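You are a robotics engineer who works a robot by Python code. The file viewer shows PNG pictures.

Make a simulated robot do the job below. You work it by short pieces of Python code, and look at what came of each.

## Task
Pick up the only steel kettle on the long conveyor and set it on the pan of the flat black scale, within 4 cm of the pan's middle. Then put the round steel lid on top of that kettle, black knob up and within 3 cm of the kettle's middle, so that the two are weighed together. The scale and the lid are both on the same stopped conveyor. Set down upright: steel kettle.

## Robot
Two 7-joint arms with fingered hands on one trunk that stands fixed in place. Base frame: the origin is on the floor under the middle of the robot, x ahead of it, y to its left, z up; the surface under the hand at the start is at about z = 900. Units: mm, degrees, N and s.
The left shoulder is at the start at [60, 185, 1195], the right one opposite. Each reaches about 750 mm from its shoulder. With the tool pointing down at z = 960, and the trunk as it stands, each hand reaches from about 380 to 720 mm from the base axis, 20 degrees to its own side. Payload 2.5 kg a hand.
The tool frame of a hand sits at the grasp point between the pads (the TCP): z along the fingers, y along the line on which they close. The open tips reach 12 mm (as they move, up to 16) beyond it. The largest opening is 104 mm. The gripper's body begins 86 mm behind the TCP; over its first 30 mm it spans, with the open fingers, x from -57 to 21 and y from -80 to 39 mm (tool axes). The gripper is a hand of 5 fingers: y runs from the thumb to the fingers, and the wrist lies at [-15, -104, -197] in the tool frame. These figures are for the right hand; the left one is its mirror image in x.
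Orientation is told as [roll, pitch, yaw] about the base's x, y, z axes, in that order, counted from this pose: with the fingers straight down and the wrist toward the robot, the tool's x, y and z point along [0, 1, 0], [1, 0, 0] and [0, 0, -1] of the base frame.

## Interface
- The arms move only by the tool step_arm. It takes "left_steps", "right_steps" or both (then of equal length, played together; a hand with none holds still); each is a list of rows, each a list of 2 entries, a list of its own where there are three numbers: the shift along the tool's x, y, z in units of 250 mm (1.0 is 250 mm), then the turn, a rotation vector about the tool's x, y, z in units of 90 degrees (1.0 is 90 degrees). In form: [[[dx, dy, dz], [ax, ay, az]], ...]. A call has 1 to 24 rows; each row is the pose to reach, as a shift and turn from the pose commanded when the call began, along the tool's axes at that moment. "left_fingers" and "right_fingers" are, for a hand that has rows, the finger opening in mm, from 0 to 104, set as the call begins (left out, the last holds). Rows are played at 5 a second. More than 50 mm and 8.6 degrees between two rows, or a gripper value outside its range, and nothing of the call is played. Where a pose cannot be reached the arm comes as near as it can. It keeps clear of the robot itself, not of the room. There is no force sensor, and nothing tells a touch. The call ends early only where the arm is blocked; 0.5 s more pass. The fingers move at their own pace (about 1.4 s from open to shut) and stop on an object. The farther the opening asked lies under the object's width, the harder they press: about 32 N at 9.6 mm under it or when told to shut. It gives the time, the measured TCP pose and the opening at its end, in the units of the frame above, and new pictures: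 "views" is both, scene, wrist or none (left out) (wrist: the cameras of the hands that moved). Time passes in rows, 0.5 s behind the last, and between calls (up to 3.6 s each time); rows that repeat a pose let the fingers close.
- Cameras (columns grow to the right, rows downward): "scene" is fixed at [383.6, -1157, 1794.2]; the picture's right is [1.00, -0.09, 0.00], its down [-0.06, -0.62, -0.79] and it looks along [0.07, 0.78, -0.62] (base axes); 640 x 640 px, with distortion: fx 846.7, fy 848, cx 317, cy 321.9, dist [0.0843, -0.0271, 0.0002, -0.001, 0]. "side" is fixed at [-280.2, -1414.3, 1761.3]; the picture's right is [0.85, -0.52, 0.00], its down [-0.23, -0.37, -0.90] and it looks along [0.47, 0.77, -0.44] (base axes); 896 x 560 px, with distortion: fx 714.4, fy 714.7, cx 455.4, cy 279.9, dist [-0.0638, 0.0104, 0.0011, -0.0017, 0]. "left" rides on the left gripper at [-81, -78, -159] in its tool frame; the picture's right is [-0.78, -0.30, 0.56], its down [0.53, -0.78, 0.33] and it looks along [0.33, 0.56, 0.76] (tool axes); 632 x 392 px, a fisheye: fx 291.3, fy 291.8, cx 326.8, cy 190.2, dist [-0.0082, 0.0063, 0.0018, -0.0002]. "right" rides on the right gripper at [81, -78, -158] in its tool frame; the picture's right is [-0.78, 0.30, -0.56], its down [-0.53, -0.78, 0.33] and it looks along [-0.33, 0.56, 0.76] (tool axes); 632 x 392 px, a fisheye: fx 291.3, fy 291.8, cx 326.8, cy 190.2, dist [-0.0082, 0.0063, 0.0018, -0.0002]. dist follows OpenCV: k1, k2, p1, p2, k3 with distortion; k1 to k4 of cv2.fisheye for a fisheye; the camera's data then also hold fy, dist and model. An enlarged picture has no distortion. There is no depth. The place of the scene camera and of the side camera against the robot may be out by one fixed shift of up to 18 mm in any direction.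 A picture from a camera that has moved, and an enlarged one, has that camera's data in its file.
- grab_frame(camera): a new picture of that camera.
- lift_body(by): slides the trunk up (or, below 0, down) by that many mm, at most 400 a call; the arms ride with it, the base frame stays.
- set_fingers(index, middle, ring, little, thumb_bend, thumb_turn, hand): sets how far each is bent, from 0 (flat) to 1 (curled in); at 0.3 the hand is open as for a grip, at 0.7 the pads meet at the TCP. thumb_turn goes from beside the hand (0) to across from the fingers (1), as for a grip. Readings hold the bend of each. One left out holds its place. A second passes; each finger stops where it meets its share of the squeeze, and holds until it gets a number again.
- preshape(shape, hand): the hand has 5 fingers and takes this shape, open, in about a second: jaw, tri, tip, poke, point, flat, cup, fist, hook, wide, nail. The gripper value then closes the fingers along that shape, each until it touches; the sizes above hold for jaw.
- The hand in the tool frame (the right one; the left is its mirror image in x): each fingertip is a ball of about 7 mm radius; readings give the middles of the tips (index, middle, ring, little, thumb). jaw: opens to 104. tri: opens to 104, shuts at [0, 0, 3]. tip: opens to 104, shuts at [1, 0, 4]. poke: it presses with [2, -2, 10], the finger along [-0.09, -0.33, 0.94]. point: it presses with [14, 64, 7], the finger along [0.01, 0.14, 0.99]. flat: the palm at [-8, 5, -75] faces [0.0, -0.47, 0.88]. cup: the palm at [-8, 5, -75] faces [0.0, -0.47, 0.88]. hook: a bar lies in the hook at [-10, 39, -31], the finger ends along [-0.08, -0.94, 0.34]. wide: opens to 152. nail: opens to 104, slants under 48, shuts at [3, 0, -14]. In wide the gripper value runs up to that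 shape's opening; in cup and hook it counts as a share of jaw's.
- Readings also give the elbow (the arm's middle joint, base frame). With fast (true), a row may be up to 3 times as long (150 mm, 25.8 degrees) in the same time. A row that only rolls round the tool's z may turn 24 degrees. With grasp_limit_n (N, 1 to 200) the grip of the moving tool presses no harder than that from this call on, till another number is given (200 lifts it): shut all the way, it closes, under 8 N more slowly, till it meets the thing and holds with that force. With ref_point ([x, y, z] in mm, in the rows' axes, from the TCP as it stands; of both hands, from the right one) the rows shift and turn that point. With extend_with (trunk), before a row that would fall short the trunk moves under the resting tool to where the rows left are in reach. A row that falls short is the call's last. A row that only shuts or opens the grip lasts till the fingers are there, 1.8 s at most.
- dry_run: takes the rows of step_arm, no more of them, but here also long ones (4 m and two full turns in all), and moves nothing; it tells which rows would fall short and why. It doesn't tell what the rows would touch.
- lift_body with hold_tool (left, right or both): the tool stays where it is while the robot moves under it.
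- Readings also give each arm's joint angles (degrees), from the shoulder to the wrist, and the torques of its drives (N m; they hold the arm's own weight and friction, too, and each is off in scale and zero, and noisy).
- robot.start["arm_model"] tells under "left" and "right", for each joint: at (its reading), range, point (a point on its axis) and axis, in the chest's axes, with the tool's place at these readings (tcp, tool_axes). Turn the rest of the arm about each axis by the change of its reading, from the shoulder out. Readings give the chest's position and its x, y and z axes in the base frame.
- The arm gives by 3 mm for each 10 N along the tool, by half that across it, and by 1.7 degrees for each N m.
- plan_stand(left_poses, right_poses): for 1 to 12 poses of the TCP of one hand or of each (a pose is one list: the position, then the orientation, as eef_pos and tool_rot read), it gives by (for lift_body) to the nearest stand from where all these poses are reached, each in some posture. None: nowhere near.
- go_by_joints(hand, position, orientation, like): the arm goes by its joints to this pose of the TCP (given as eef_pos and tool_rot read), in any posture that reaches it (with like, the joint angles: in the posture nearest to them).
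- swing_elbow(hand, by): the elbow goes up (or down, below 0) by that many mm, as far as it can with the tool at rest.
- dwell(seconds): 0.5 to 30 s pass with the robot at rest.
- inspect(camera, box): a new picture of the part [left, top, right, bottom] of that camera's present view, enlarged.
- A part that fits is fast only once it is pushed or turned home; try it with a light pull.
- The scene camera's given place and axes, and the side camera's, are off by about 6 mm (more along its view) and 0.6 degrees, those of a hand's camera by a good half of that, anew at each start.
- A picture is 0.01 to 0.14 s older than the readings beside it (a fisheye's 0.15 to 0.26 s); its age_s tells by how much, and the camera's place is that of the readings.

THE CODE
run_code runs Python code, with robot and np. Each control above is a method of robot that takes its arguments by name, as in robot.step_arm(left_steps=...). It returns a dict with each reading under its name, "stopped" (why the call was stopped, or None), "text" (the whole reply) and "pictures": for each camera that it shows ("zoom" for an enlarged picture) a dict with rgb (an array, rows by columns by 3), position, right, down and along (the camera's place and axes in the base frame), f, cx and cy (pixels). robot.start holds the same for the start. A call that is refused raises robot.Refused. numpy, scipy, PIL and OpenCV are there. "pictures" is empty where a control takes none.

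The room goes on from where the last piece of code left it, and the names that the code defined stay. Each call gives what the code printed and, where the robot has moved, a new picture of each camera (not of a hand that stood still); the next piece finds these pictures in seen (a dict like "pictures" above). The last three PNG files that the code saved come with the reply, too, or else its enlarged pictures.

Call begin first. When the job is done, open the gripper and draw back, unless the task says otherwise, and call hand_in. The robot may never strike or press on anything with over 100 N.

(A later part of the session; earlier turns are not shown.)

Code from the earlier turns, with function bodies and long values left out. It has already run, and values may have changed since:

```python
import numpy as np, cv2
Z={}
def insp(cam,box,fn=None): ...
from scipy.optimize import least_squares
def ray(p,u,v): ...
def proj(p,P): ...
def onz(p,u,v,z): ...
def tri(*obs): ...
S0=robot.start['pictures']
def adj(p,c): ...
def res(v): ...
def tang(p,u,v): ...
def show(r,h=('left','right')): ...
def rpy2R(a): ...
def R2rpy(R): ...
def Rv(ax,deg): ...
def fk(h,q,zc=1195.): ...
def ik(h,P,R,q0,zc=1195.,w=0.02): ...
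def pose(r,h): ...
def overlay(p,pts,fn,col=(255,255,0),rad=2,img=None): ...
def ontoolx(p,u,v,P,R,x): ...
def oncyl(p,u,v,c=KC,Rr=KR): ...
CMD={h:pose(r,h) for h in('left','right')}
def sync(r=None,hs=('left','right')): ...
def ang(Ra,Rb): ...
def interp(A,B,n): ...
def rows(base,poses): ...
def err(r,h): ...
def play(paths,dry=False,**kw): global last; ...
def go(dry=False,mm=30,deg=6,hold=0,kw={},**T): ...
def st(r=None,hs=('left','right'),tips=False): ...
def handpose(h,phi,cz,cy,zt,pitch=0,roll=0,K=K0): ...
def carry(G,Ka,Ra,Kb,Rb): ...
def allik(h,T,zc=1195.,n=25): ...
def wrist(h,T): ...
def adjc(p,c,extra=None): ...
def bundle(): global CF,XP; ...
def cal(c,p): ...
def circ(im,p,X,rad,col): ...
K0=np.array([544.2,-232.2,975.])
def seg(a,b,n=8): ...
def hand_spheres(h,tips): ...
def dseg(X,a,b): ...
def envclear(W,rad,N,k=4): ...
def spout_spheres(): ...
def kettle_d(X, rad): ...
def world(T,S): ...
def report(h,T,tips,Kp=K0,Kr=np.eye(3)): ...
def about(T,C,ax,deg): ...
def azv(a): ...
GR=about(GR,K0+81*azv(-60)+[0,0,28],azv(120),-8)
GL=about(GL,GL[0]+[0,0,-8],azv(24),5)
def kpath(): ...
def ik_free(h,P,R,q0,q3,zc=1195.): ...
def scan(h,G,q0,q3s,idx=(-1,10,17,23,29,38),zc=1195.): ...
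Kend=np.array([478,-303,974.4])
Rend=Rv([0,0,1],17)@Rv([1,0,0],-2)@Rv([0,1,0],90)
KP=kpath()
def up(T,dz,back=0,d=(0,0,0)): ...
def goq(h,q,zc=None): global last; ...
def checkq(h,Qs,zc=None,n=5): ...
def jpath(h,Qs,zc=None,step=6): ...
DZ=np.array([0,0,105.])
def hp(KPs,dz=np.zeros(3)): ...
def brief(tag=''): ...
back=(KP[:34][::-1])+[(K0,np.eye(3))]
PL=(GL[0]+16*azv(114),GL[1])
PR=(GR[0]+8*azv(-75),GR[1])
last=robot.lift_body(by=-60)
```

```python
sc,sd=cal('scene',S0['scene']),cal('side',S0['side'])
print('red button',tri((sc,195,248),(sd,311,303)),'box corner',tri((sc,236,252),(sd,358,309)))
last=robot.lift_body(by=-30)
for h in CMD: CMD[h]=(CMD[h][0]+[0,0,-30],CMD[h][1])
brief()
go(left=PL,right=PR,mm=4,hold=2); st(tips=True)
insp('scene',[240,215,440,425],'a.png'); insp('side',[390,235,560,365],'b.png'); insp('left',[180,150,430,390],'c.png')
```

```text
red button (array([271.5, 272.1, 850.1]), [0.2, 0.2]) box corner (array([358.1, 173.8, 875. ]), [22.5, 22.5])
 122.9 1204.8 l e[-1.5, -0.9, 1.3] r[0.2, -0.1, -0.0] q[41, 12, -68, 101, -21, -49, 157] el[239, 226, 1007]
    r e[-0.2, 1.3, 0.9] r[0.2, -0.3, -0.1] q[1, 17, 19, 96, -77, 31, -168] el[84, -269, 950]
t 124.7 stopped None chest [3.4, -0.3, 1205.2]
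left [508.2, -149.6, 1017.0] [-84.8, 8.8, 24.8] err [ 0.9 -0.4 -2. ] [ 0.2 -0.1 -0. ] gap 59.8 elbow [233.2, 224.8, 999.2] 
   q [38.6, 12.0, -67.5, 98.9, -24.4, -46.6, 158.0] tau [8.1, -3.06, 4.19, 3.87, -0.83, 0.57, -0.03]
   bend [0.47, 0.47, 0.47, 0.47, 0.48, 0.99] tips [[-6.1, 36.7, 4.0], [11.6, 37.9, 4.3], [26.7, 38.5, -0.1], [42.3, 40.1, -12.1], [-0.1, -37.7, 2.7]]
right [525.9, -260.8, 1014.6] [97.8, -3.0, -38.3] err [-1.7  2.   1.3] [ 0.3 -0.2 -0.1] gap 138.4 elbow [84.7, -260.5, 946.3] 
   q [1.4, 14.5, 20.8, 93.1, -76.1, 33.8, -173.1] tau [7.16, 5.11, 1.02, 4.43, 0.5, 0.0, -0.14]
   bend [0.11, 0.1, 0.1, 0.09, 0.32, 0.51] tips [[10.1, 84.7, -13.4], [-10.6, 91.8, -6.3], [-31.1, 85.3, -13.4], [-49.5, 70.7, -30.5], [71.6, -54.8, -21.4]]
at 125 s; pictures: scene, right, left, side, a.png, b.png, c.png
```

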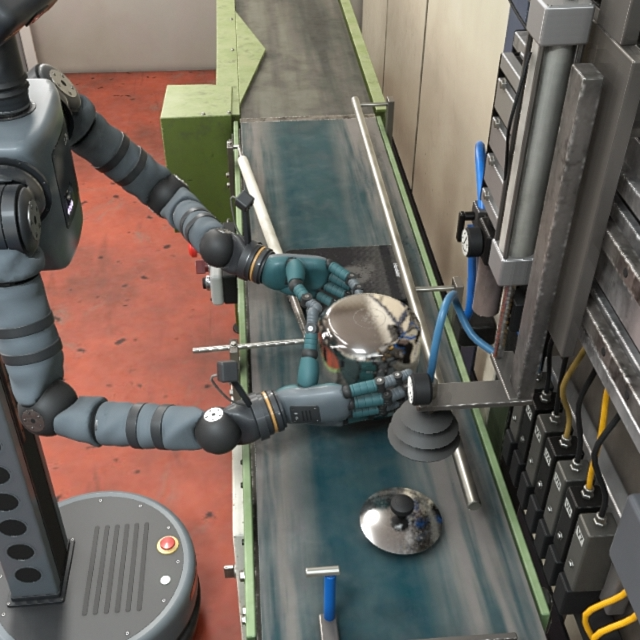

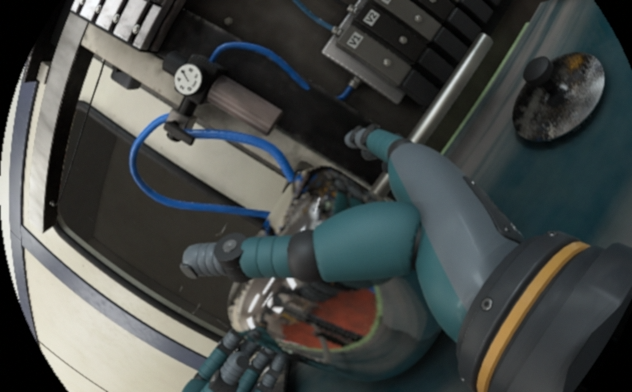

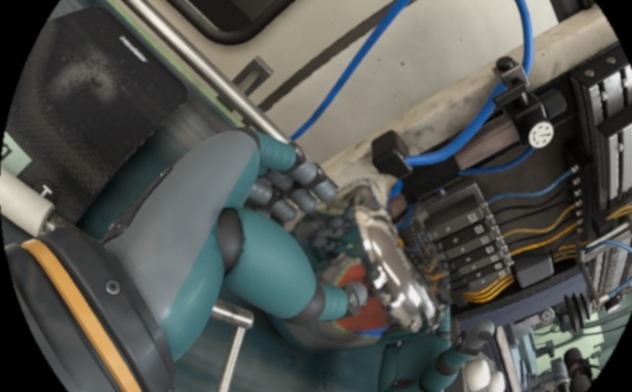

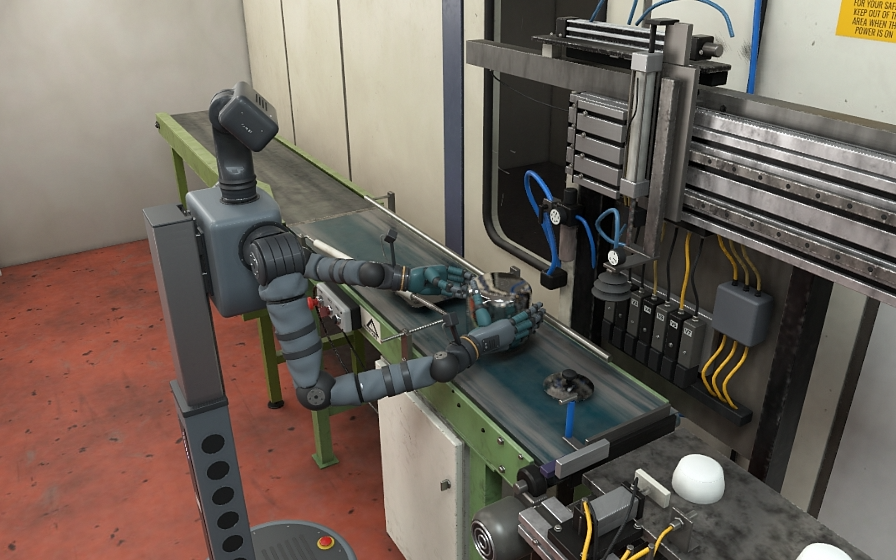

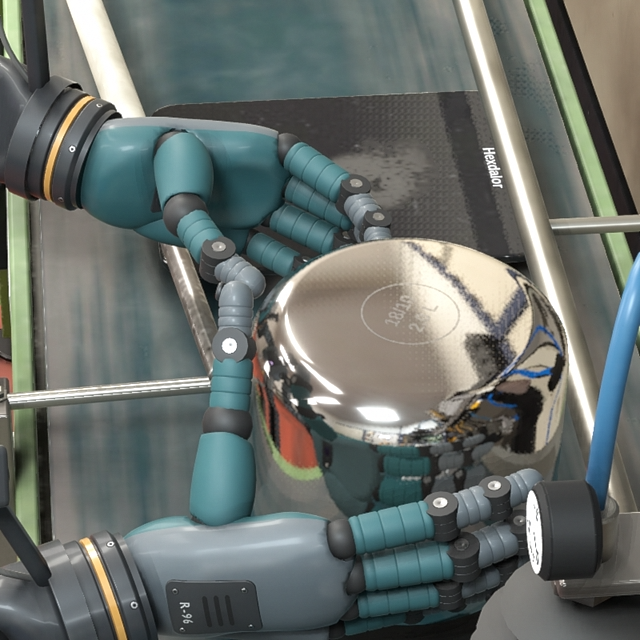

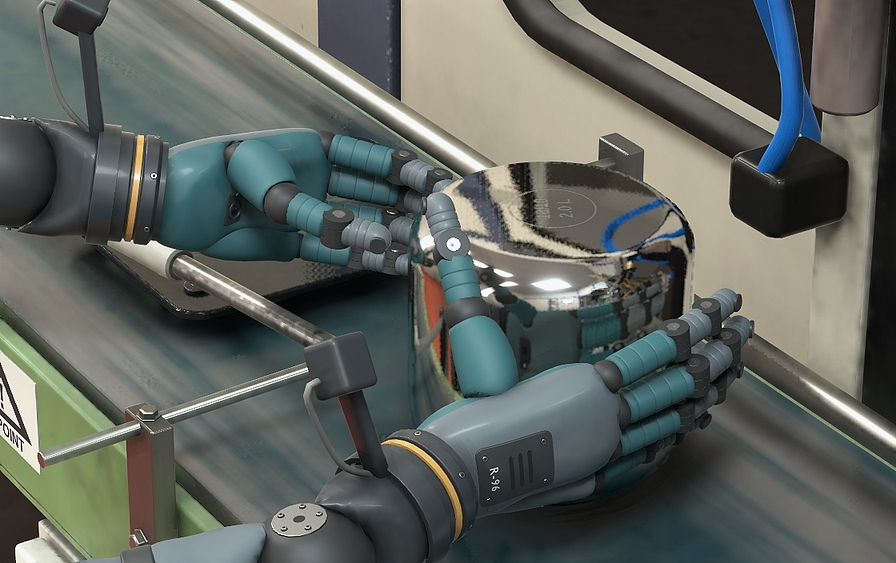

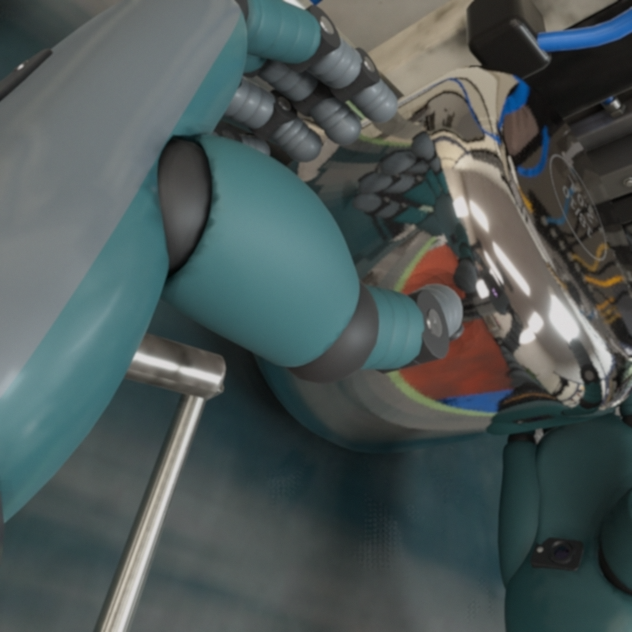

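```python
last=robot.swing_elbow(hand='right',by=22); brief()
GR=(GR[0]+[1,-1,-4],GR[1])
go(left=GL,right=GR,mm=3,hold=2); st(tips=True)
insp('left',[260,140,420,340],'a.png'); insp('side',[440,255,560,355],'b.png')
```

```text
125.2 1205.2 l e[0.8, -0.4, -2.2] r[0.2, -0.1, -0.0] q[38, 12, -68, 99, -24, -47, 158] el[233, 225, 999]
    r e[-1.7, 2.0, 1.2] r[0.3, -0.2, -0.1] q[1, 14, 21, 93, -76, 34, -173] el[85, -260, 946]
t 127.8 stopped None chest [4.3, -1.2, 1205.2]
left [516.3, -163.2, 1018.7] [-84.9, 8.7, 25.0] err [ 2.5  0.7 -0.3] [ 0.1 -0.2  0.2] gap 59.9 elbow [239.1, 208.1, 1000.7] 
   q [39.6, 8.5, -67.3, 94.7, -24.7, -46.2, 157.7] tau [8.12, -4.43, 3.13, 4.13, -0.61, 1.0, -0.03]
   bend [0.47, 0.47, 0.47, 0.47, 0.47, 1.0] tips [[-6.1, 36.7, 4.0], [10.9, 36.5, 4.0], [26.7, 38.5, -0.1], [42.3, 40.1, -12.1], [-0.1, -37.7, 2.7]]
right [526.2, -254.8, 1009.7] [97.8, -3.0, -38.3] err [-0.3  1.3  0.4] [ 0.3 -0.2 -0.1] gap 138.4 elbow [91.8, -236.7, 940.7] 
   q [3.0, 9.0, 24.9, 93.1, -81.8, 38.6, -172.7] tau [7.89, 3.84, 0.69, 4.03, 0.5, 0.08, -0.2]
   bend [0.11, 0.1, 0.1, 0.09, 0.32, 0.51] tips [[10.1, 84.7, -13.4], [-10.6, 91.8, -6.3], [-31.1, 85.3, -13.4], [-49.5, 70.7, -30.5], [71.6, -54.8, -21.4]]
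at 128 s; pictures: scene, right, left, side, a.png, b.png
```

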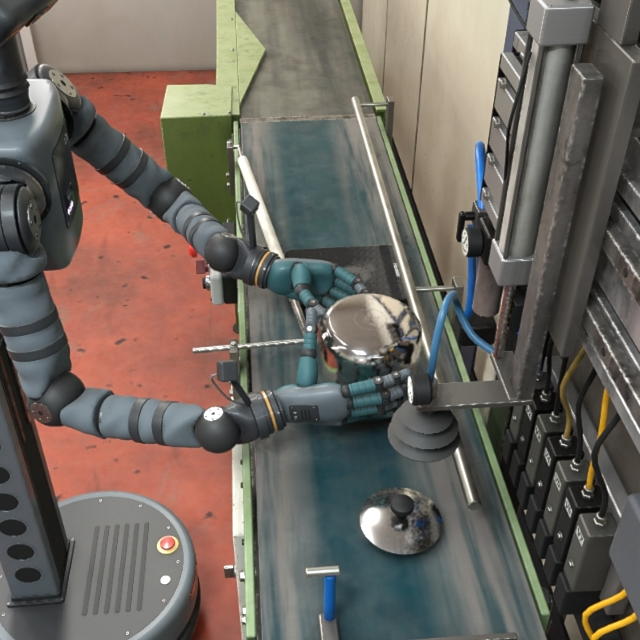

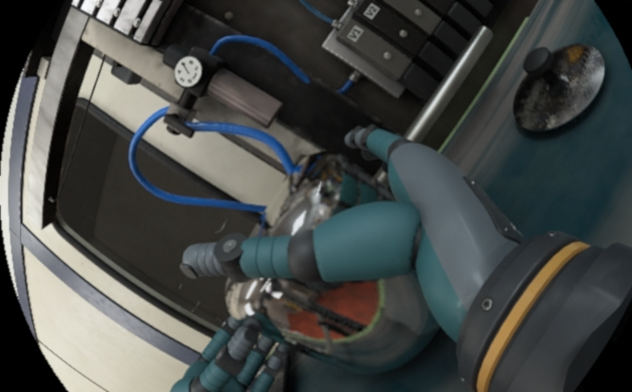

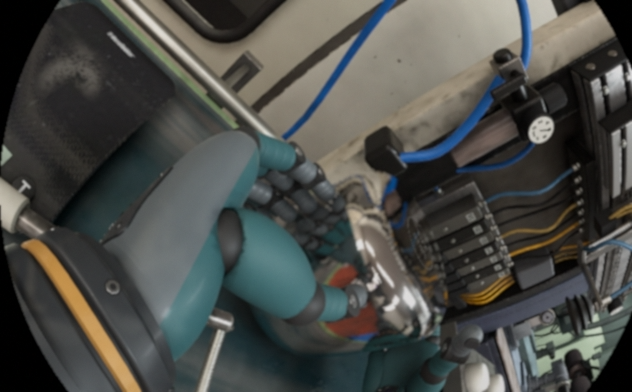

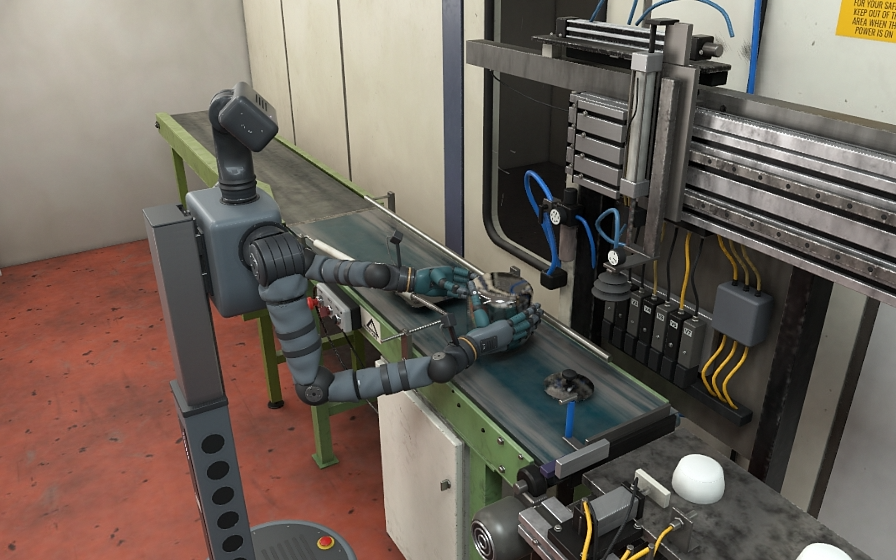

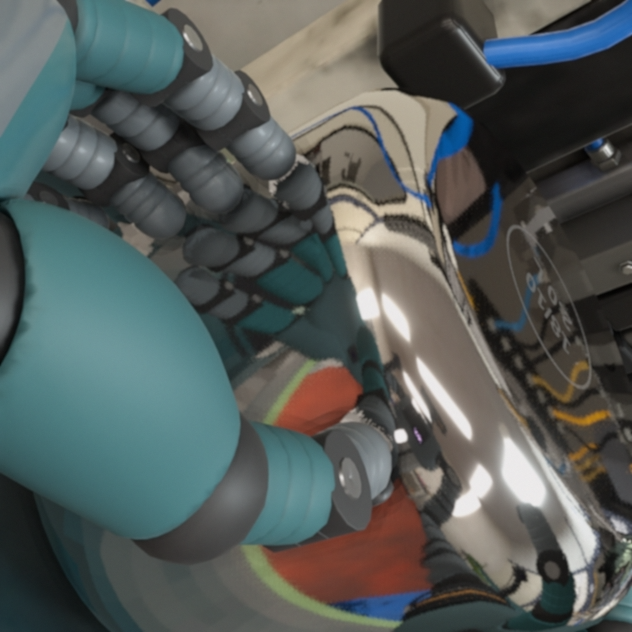

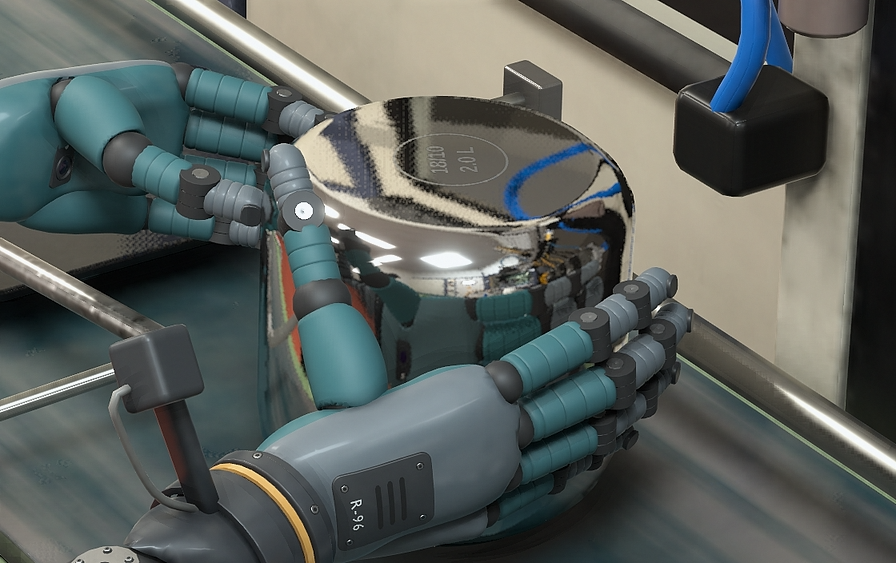

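```python
tau0={h:np.array(last[h+'_joint torques']) for h in CMD}
play({'right':[CMD['right']]},grasp_limit_n=26)
last=robot.set_fingers(index=.21,middle=.2,ring=.2,little=.2,hand='right'); st(tips=True)
last=robot.set_fingers(index=.33,middle=.33,ring=.33,little=.33,hand='right'); 
last=robot.dwell(seconds=1); st(tips=True)
insp('left',[260,140,420,340],'a.png'); insp('side',[440,255,560,355],'b.png')
```

```text
t 129.6 stopped None chest [4.3, -1.5, 1205.2]
left [515.4, -164.1, 1018.1] [-84.9, 8.8, 24.9] err [ 1.6 -0.2 -0.9] [ 0.1 -0.1  0.1] gap 59.8 elbow [239.1, 208.1, 1000.7] 
   q [39.6, 8.5, -67.3, 94.8, -24.6, -46.2, 157.7] tau [8.87, -3.86, 3.56, 4.88, -0.64, 0.94, -0.07]
   bend [0.47, 0.47, 0.47, 0.47, 0.47, 1.0] tips [[-6.1, 36.7, 4.0], [10.8, 36.7, 4.0], [26.7, 38.5, -0.1], [42.3, 40.1, -12.1], [-0.1, -37.7, 2.7]]
right [526.4, -254.7, 1009.6] [97.9, -3.0, -38.4] err [-0.1  1.4  0.3] [ 0.4 -0.3 -0.2] gap 128.4 elbow [91.8, -236.7, 940.7] 
   q [3.0, 9.0, 24.9, 93.1, -81.9, 38.5, -172.6] tau [7.53, 3.64, 0.14, 4.26, 0.57, 0.53, -0.12]
   bend [0.21, 0.2, 0.2, 0.21, 0.33, 0.51] tips [[7.7, 71.4, -3.2], [-10.7, 76.1, -0.5], [-28.4, 74.2, -6.2], [-45.3, 64.2, -23.2], [71.6, -54.8, -21.4]]
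t 131.9 stopped None chest [4.1, -2.0, 1205.0]
left [513.0, -161.0, 1017.0] [-84.9, 8.9, 23.9] err [-0.8  2.9 -2. ] [ 0.1 -0.  -0.9] gap 62.8 elbow [238.4, 211.8, 1003.1] 
   q [39.5, 9.8, -67.4, 95.9, -23.8, -45.3, 157.6] tau [10.28, -4.99, 4.33, 3.22, -0.68, 0.78, -0.05]
   bend [0.48, 0.48, 0.51, 0.51, 0.44, 1.0] tips [[-5.3, 34.6, 3.4], [10.6, 36.8, 2.9], [26.6, 31.7, 1.4], [41.9, 34.1, -10.7], [1.3, -43.9, 1.9]]
right [527.6, -263.4, 1009.3] [97.7, -3.4, -39.7] err [ 1.1 -7.3  0. ] [-0.  -0.5 -1.5] gap 118.5 elbow [93.7, -234.6, 940.6] 
   q [3.2, 9.1, 25.4, 92.9, -82.0, 37.8, -173.1] tau [5.12, 0.42, -3.3, 6.08, 1.01, 5.32, -0.06]
   bend [0.3, 0.3, 0.33, 0.36, 0.3, 0.52] tips [[6.1, 58.3, 3.5], [-10.8, 58.4, 5.0], [-28.3, 56.6, -0.2], [-42.7, 50.8, -15.7], [71.1, -55.9, -20.9]]
at 132 s; pictures: scene, right, left, side, a.png, b.png
```

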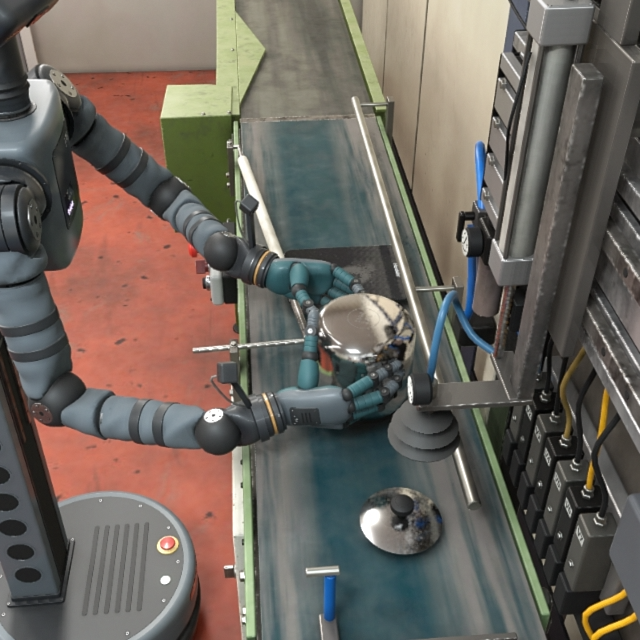

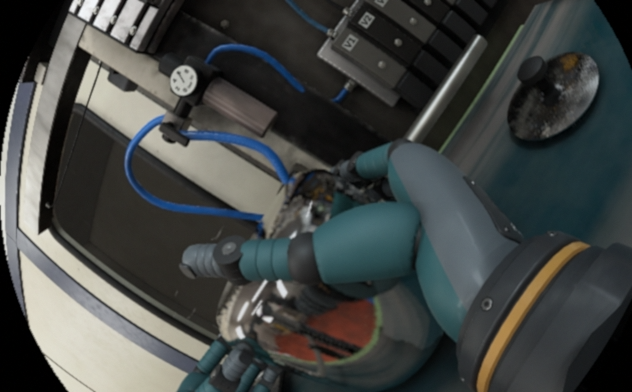

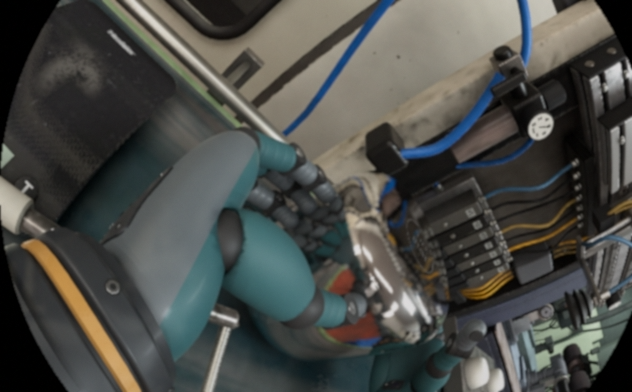

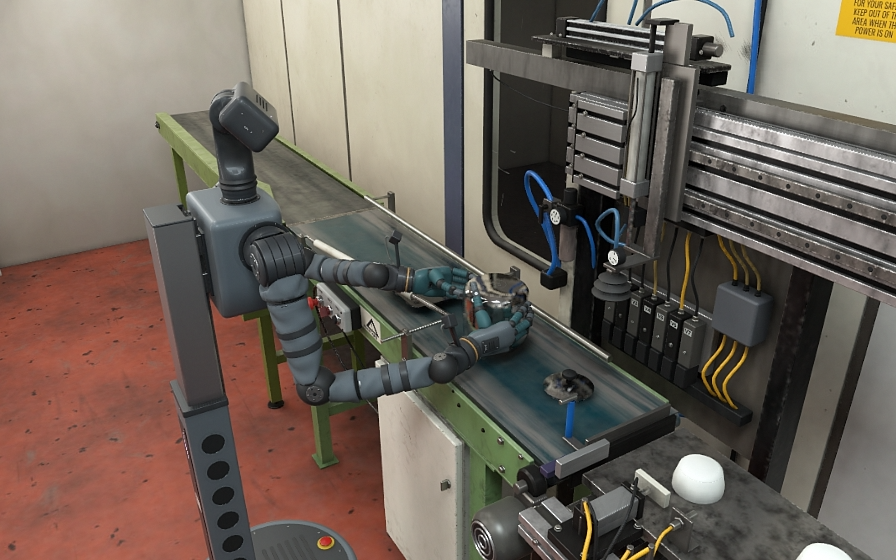

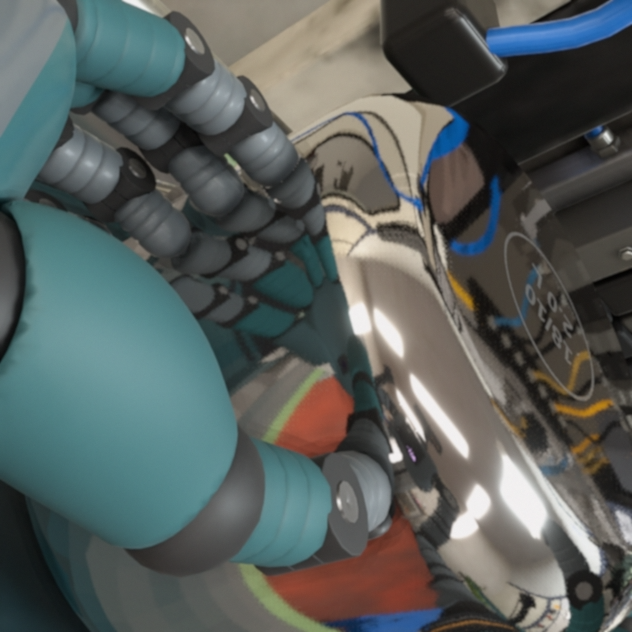

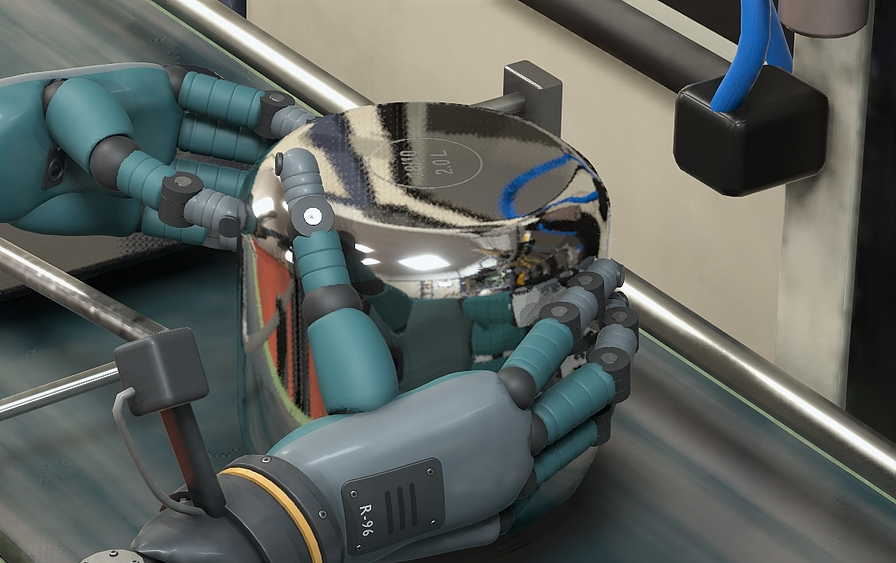

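```python
def tipsW(h,r=None):
    r=r or last; P,R=pose(r,h); return P+np.array(r[h+'_fingertips'])@R.T
z1=insp('scene',[290,260,450,440],'a.png')
print(tri((cal('left',Z['a.png']) if False else cal('side',Z['b.png']),428,163),(cal('scene',z1),300,205)))
X=np.r_[tipsW('left')[[0,1,2,4]],tipsW('right')[:4]]
s=least_squares(lambda v:np.hypot(*(X[:,:2]-v[:2]).T)-v[2],[540,-230,81]); print(s.x,s.fun.round(1))
print(np.degrees(np.arctan2(X[:,1]-s.x[1],X[:,0]-s.x[0])).round(),X[:,2].round())
```

```text
(array([ 537.4, -229.8, 1049.8]), [0.4, 0.4])
[ 536.59239641 -228.51124557   79.40026413] [-0.6  0.9  0.  -0.3 -0.3 -0.7 -0.4  1.4]
[ 83.  84.  89. 142. -62. -59. -61. -71.] [1017. 1001.  986. 1022. 1019. 1003.  985.  968.]
at 132 s; pictures: a.png
```

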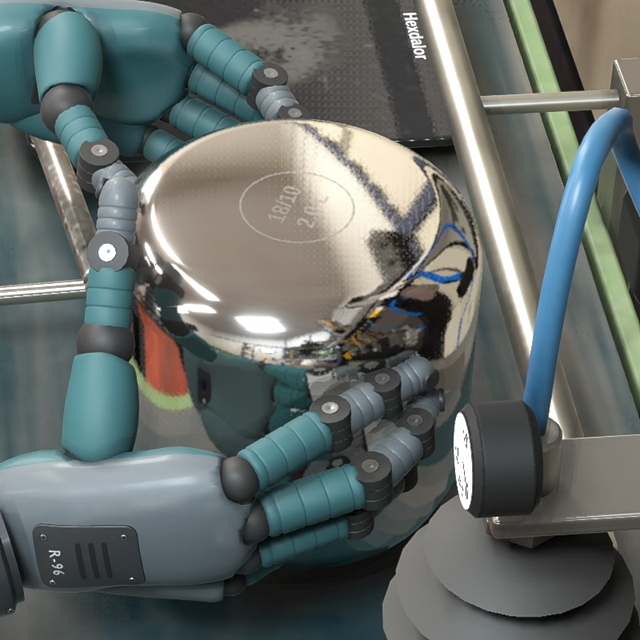

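```python
K1=np.array([536.7,-229.2,975.]); I3=np.eye(3)
def hp1(KPs): return {h:[carry(G,K1,I3,*k) for k in KPs] for h,G in(('left',GL),('right',GR))}
Kup=K1+[0,0,14]
play(hp1(interp((K1,I3),(Kup,I3),7)+[(Kup,I3)]*2)); st(tips=True)
z1=insp('scene',[290,260,450,440],'a.png'); z2=insp('side',[440,255,560,365],'b.png')
```

```text
t 134.2 stopped None chest [4.2, -2.0, 1205.4]
left [513.8, -161.2, 1031.0] [-84.6, 8.9, 24.7] err [ 0.   2.7 -2. ] [ 0.3  0.1 -0.1] gap 61.7 elbow [240.4, 211.6, 1005.9] 
   q [40.7, 9.7, -66.9, 97.7, -21.4, -48.0, 155.5] tau [10.54, -6.49, 4.01, 4.47, -0.66, 1.45, -0.03]
   bend [0.48, 0.47, 0.51, 0.51, 0.46, 1.0] tips [[-5.3, 34.6, 3.4], [10.6, 36.8, 2.9], [27.4, 33.6, -0.6], [41.9, 34.1, -10.7], [1.6, -41.8, 3.5]]
right [526.7, -262.7, 1020.9] [97.5, -2.8, -39.7] err [ 0.2 -6.6 -2.4] [ 0.2  0.1 -1.5] gap 118.5 elbow [85.8, -252.7, 944.2] 
   q [1.5, 12.9, 22.0, 95.8, -81.9, 33.5, -168.3] tau [7.47, 1.87, -2.67, 6.96, 1.25, 4.26, -0.19]
   bend [0.3, 0.3, 0.33, 0.36, 0.3, 0.52] tips [[6.1, 58.3, 3.5], [-13.3, 57.4, 5.3], [-29.3, 55.9, 1.3], [-42.1, 51.6, -16.3], [71.1, -55.9, -20.9]]
at 134 s; pictures: scene, right, left, side, a.png, b.png
```

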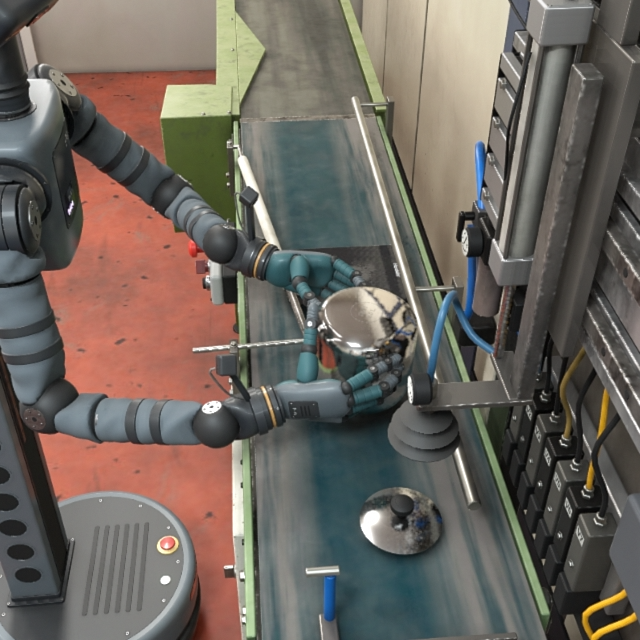

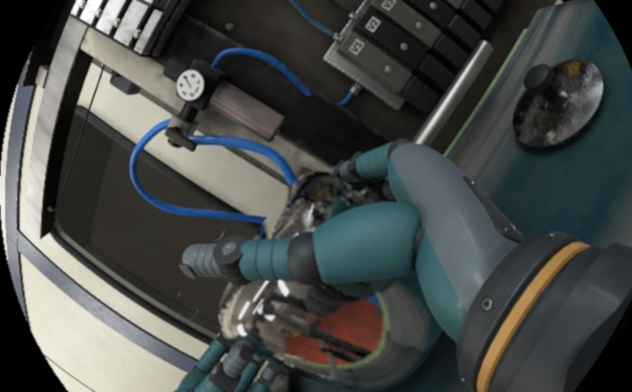

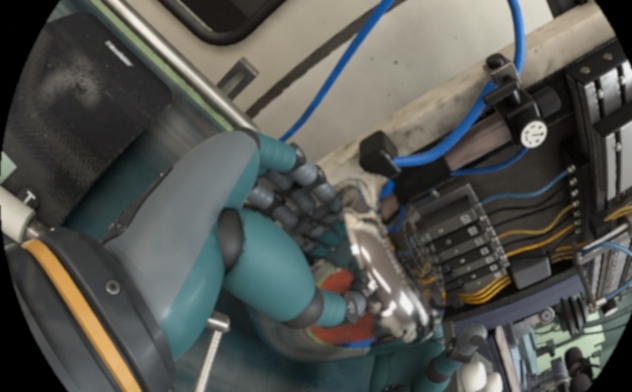

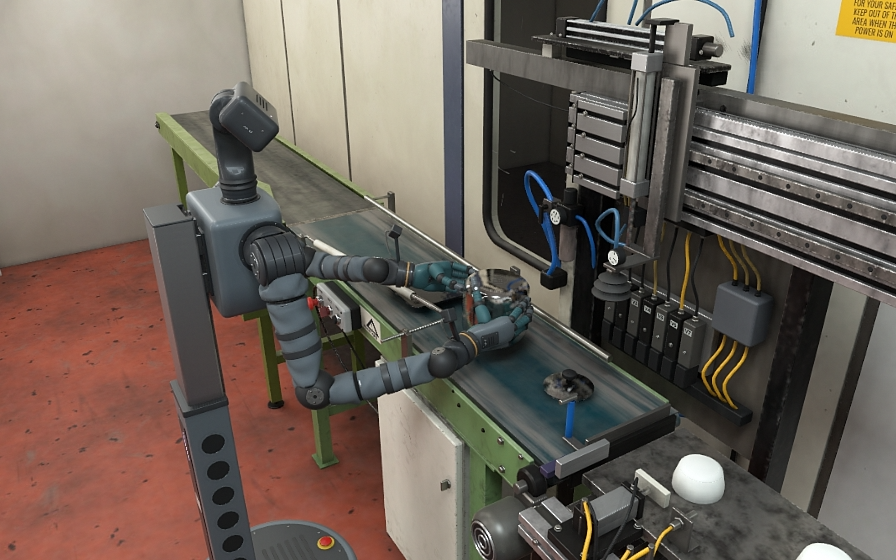

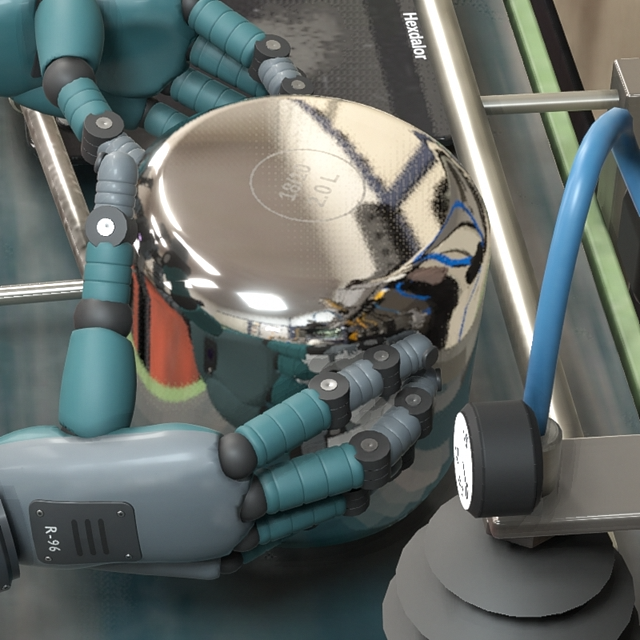

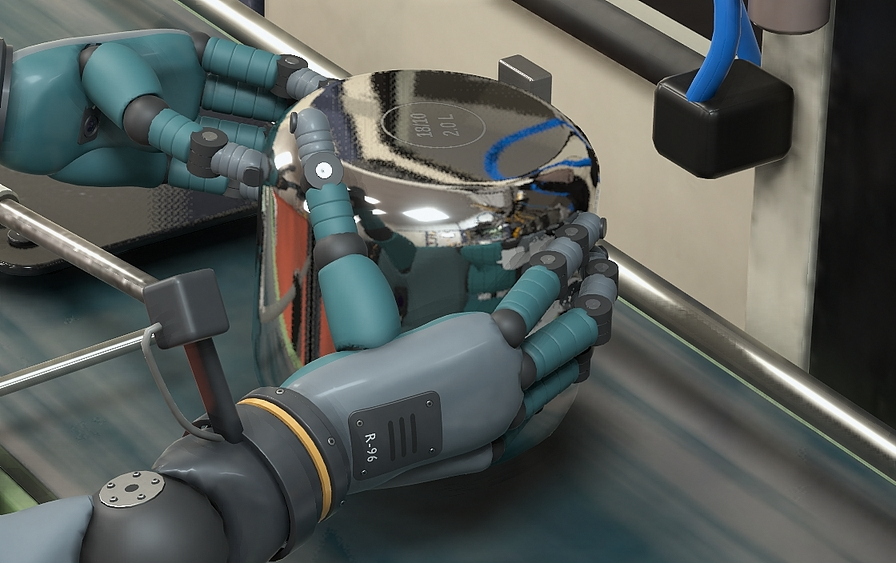

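```python
last=robot.set_fingers(index=.37,middle=.37,ring=.38,little=.40,hand='right'); st(tips=True)
Kmid=np.array([492,-292,1000.]); Ktop=Kend+[0,0,25]
play(hp1(interp((Kup,I3),(Kmid,I3),16))); brief()
NT=48
TURN=interp((Kmid,I3),(Ktop,Rend),NT); TURN=[(p+[0,0,14*np.sin(np.pi*(i+1)/NT)],R) for i,(p,R) in enumerate(TURN)]
print(play(hp1(TURN),dry=True)[:200])
play(hp1(TURN[:10])); st(tips=True)
z1=insp('scene',[240,260,440,460],'a.png'); z2=insp('side',[420,250,570,380],'b.png')
```

```text
t 135.4 stopped None chest [4.2, -2.0, 1205.4]
left [513.8, -161.6, 1031.1] [-84.7, 8.9, 24.6] err [ 0.   2.3 -1.9] [ 0.2  0.  -0.2] gap 61.4 elbow [242.9, 211.2, 1005.8] 
   q [40.7, 9.6, -66.8, 97.7, -21.5, -48.0, 155.6] tau [10.2, -6.19, 3.82, 4.13, -0.71, 1.38, -0.05]
   bend [0.48, 0.47, 0.51, 0.51, 0.46, 1.0] tips [[-5.3, 34.6, 3.4], [10.6, 36.8, 2.9], [27.0, 31.5, 0.2], [41.9, 34.1, -10.7], [1.6, -41.8, 3.5]]
right [526.7, -262.3, 1021.0] [97.6, -2.9, -39.6] err [ 0.2 -6.2 -2.3] [ 0.2 -0.  -1.4] gap 121.7 elbow [85.8, -252.7, 944.2] 
   q [1.5, 13.0, 22.0, 95.8, -81.9, 33.6, -168.3] tau [7.91, 2.66, -2.27, 6.92, 1.21, 3.88, -0.11]
   bend [0.28, 0.3, 0.33, 0.4, 0.3, 0.52] tips [[6.7, 62.9, 1.1], [-11.3, 58.2, 4.7], [-25.9, 54.8, -0.7], [-41.4, 47.5, -15.5], [71.1, -55.9, -20.9]]
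 139.1 1205.8 l e[-1.2, 2.2, -1.5] r[0.3, -0.1, -0.2] q[42, -1, -74, 96, -27, -58, 158] el[242, 163, 1006]
    r e[0.4, -6.5, -2.4] r[0.2, 0.1, -1.5] q[-4, 18, 32, 97, -74, 41, -168] el[57, -280, 952]
every row is in reach
left fingertips at the last pose, as now bent (base frame): [[498.0, -218.0, 985.0], [482.0, -221.0, 987.0], [467.0, -224.0, 995.0], [450.0, -217.0, 1001.0], [511.0, -244.0, 1057
t 141.6 stopped None chest [4.3, -3.5, 1204.5]
left [477.6, -224.1, 1053.9] [-78.6, 26.9, 29.1] err [-0.4  3.1 -0.4] [ 0.3  0.2 -0.2] gap 61.5 elbow [296.1, 163.3, 1075.9] 
   q [60.9, -0.8, -79.6, 97.1, 3.3, -70.7, 171.9] tau [10.07, -5.53, 5.15, 2.7, -0.73, 1.73, -0.09]
   bend [0.48, 0.46, 0.5, 0.51, 0.46, 1.0] tips [[-6.3, 35.7, 3.8], [10.4, 38.0, 4.1], [28.2, 33.0, 0.2], [41.9, 34.1, -10.7], [0.7, -39.9, 2.6]]
right [492.1, -325.5, 1041.7] [83.4, 9.6, -38.0] err [ 0.5 -6.1 -3.6] [-0.4 -0.1 -1.4] gap 121.4 elbow [46.8, -363.6, 1002.4] 
   q [-9.1, 39.5, 25.5, 105.4, -95.9, 38.9, -126.4] tau [7.25, 8.54, 0.69, 7.84, 2.28, 0.82, -0.07]
   bend [0.28, 0.3, 0.33, 0.41, 0.3, 0.52] tips [[6.7, 62.9, 1.1], [-11.9, 59.6, 3.9], [-26.5, 56.0, -0.8], [-42.3, 47.2, -13.5], [71.4, -55.3, -20.4]]
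at 142 s; pictures: scene, right, left, side, a.png, b.png
```

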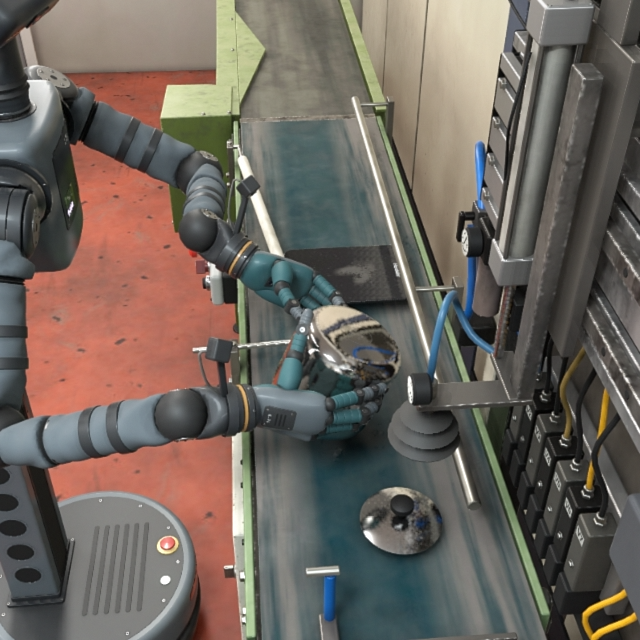

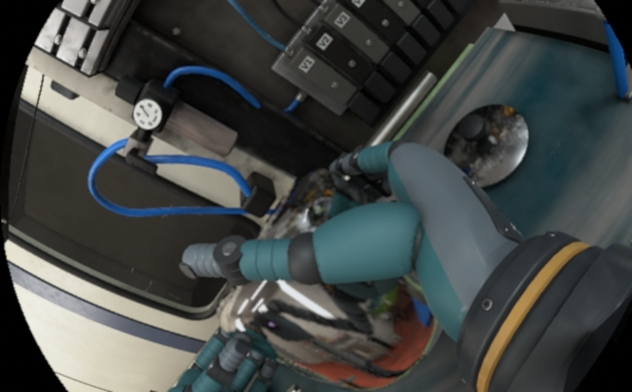

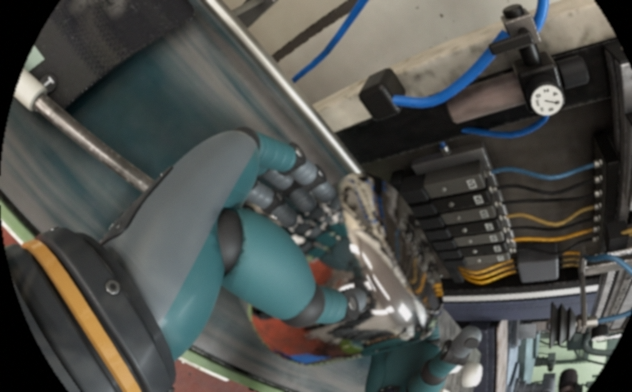

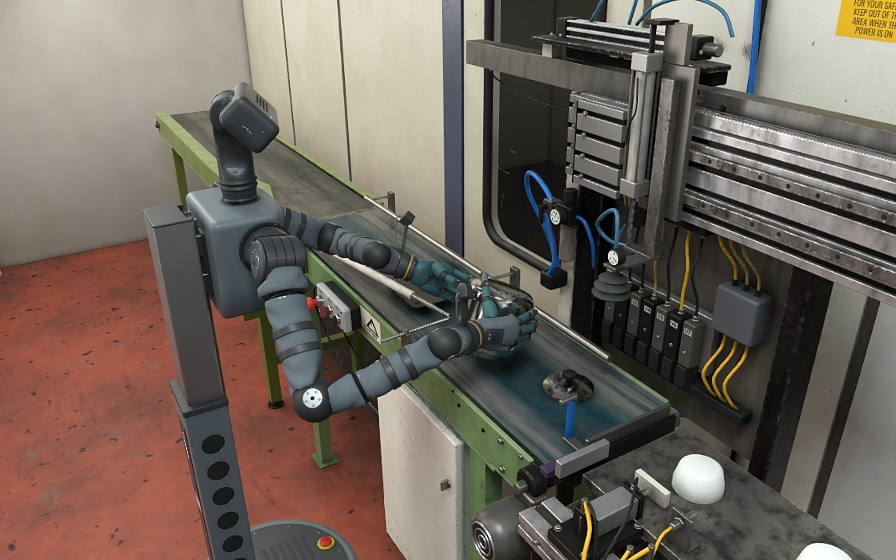

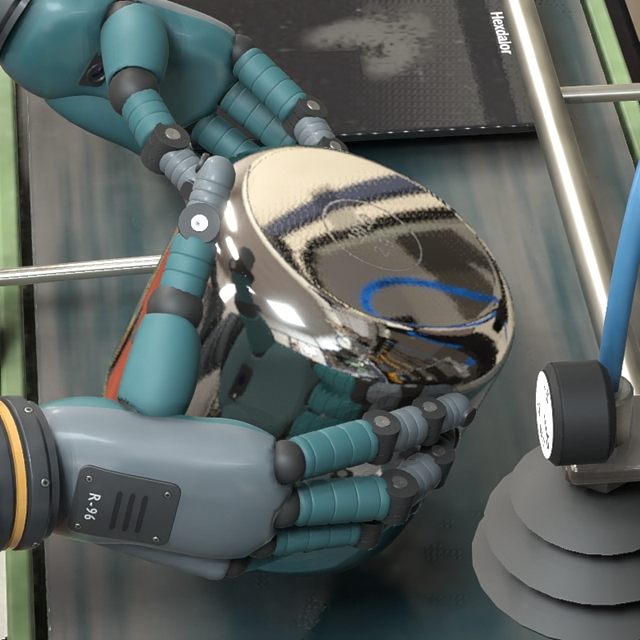

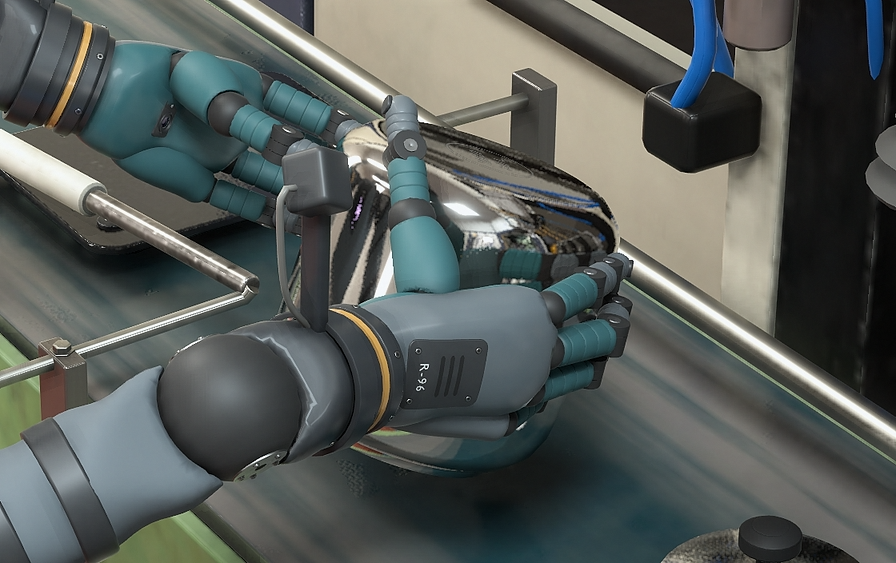

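```python
insp('left',[260,140,420,340],'a.png'); z3=insp('scene',[260,280,420,450],'b.png'); z4=insp('right',[180,140,460,392],'c.png')
def kmodel(Kp,Kr):
    t=np.linspace(0,2*np.pi,60); pts=[]
    for r_,z_ in[(54.4,75),(74.4,55),(74.4,-51),(50,-75),(23,75)]:
        pts+=[[r_*np.cos(a),r_*np.sin(a),z_] for a in t]
    pts+=list(spout_spheres()[:,:3])
    return Kp+np.array(pts)@Kr.T
overlay(cal('scene',z3),kmodel(*TURN[9]),'b.png',rad=1.2);
```

```text
at 142 s; pictures: a.png, c.png, b.png
```

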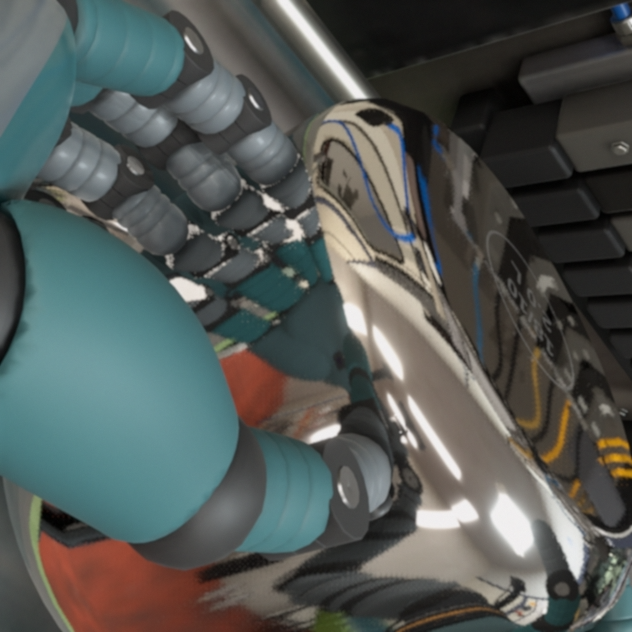

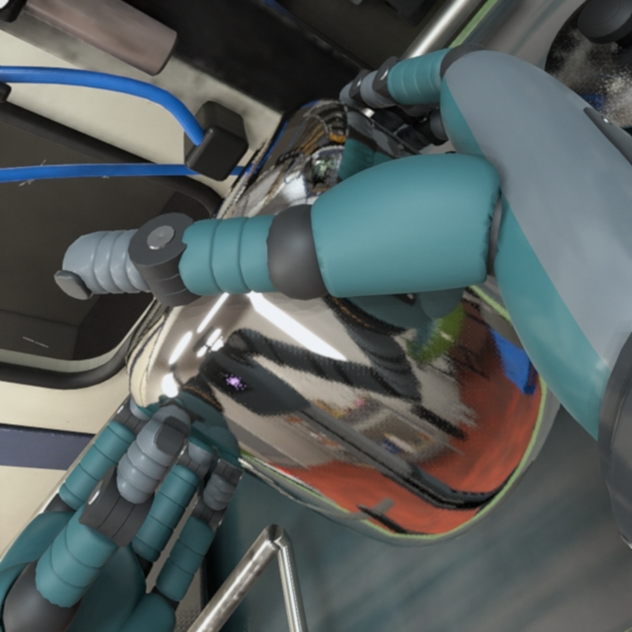

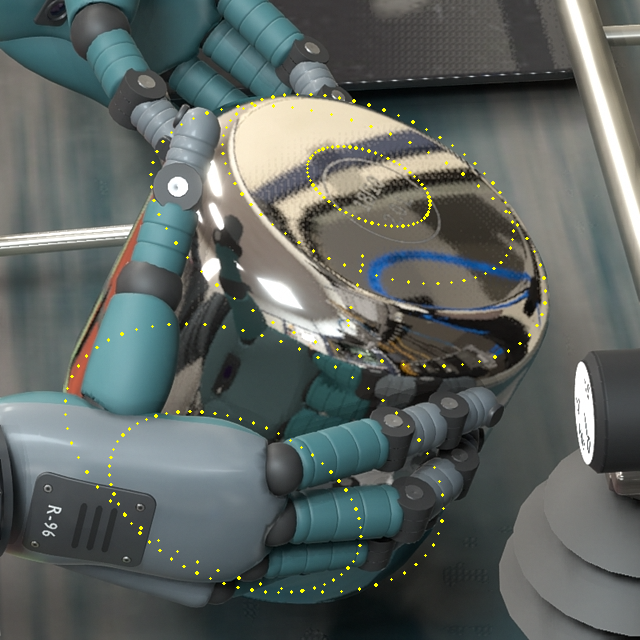

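```python
play(hp1(TURN[10:20])); brief(20)
e=[np.linalg.norm(err(last,h)[0]) for h in CMD]
if 4<e[1]<12 and e[0]<7:
    play(hp1(TURN[20:30])); brief(30)
st(tips=True)
insp('left',[260,140,420,340],'a.png'); z3=insp('scene',[250,270,430,460])
overlay(cal('scene',z3),kmodel(*TURN[29]),'b.png',rad=1.2);
```

```text
20 144.0 1205.1 l e[-1.2, 3.8, -1.8] r[0.2, 0.1, -0.0] q[66, -3, -73, 92, 25, -74, 172] el[309, 152, 1102]
    r e[-0.1, -4.7, -4.2] r[-0.7, 0.1, -1.0] q[-1, 56, 17, 103, -102, 53, -104] el[77, -411, 1062]
30 146.4 1205.3 l e[2.2, 3.9, -1.1] r[0.2, -0.1, 0.0] q[71, -4, -69, 82, 46, -74, 173] el[316, 146, 1126]
    r e[-0.0, -5.2, -2.5] r[-0.7, -0.0, -0.7] q[25, 63, -5, 93, -101, 72, -97] el[128, -425, 1100]
t 146.4 stopped None chest [7.0, -3.5, 1205.3]
left [496.4, -223.2, 1049.6] [-52.0, 59.4, 53.7] err [ 2.2  3.9 -1.1] [ 0.2 -0.1  0. ] gap 60.8 elbow [316.4, 145.9, 1125.9] 
   q [71.2, -4.0, -69.4, 81.9, 46.3, -73.5, 172.9] tau [10.12, -5.64, 4.97, 2.47, -0.27, 1.9, 0.06]
   bend [0.48, 0.46, 0.49, 0.51, 0.47, 1.0] tips [[-6.3, 35.7, 3.8], [11.0, 39.0, 3.9], [27.7, 34.3, 1.1], [41.9, 34.1, -10.7], [2.8, -40.3, 3.7]]
right [510.1, -324.2, 1039.6] [52.3, 34.4, -44.8] err [-0.  -5.2 -2.5] [-0.7 -0.  -0.7] gap 121.4 elbow [128.0, -424.8, 1100.3] 
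   q [25.2, 63.3, -5.1, 93.1, -100.7, 72.1, -97.3] tau [11.06, 5.93, 3.87, 5.44, 3.1, -1.16, -0.13]
   bend [0.28, 0.3, 0.33, 0.39, 0.3, 0.52] tips [[6.7, 62.9, 1.1], [-11.9, 59.6, 3.9], [-26.5, 56.0, -0.8], [-42.8, 48.6, -14.7], [71.1, -56.3, -21.0]]
at 146 s; pictures: scene, right, left, side, a.png, b.png
```

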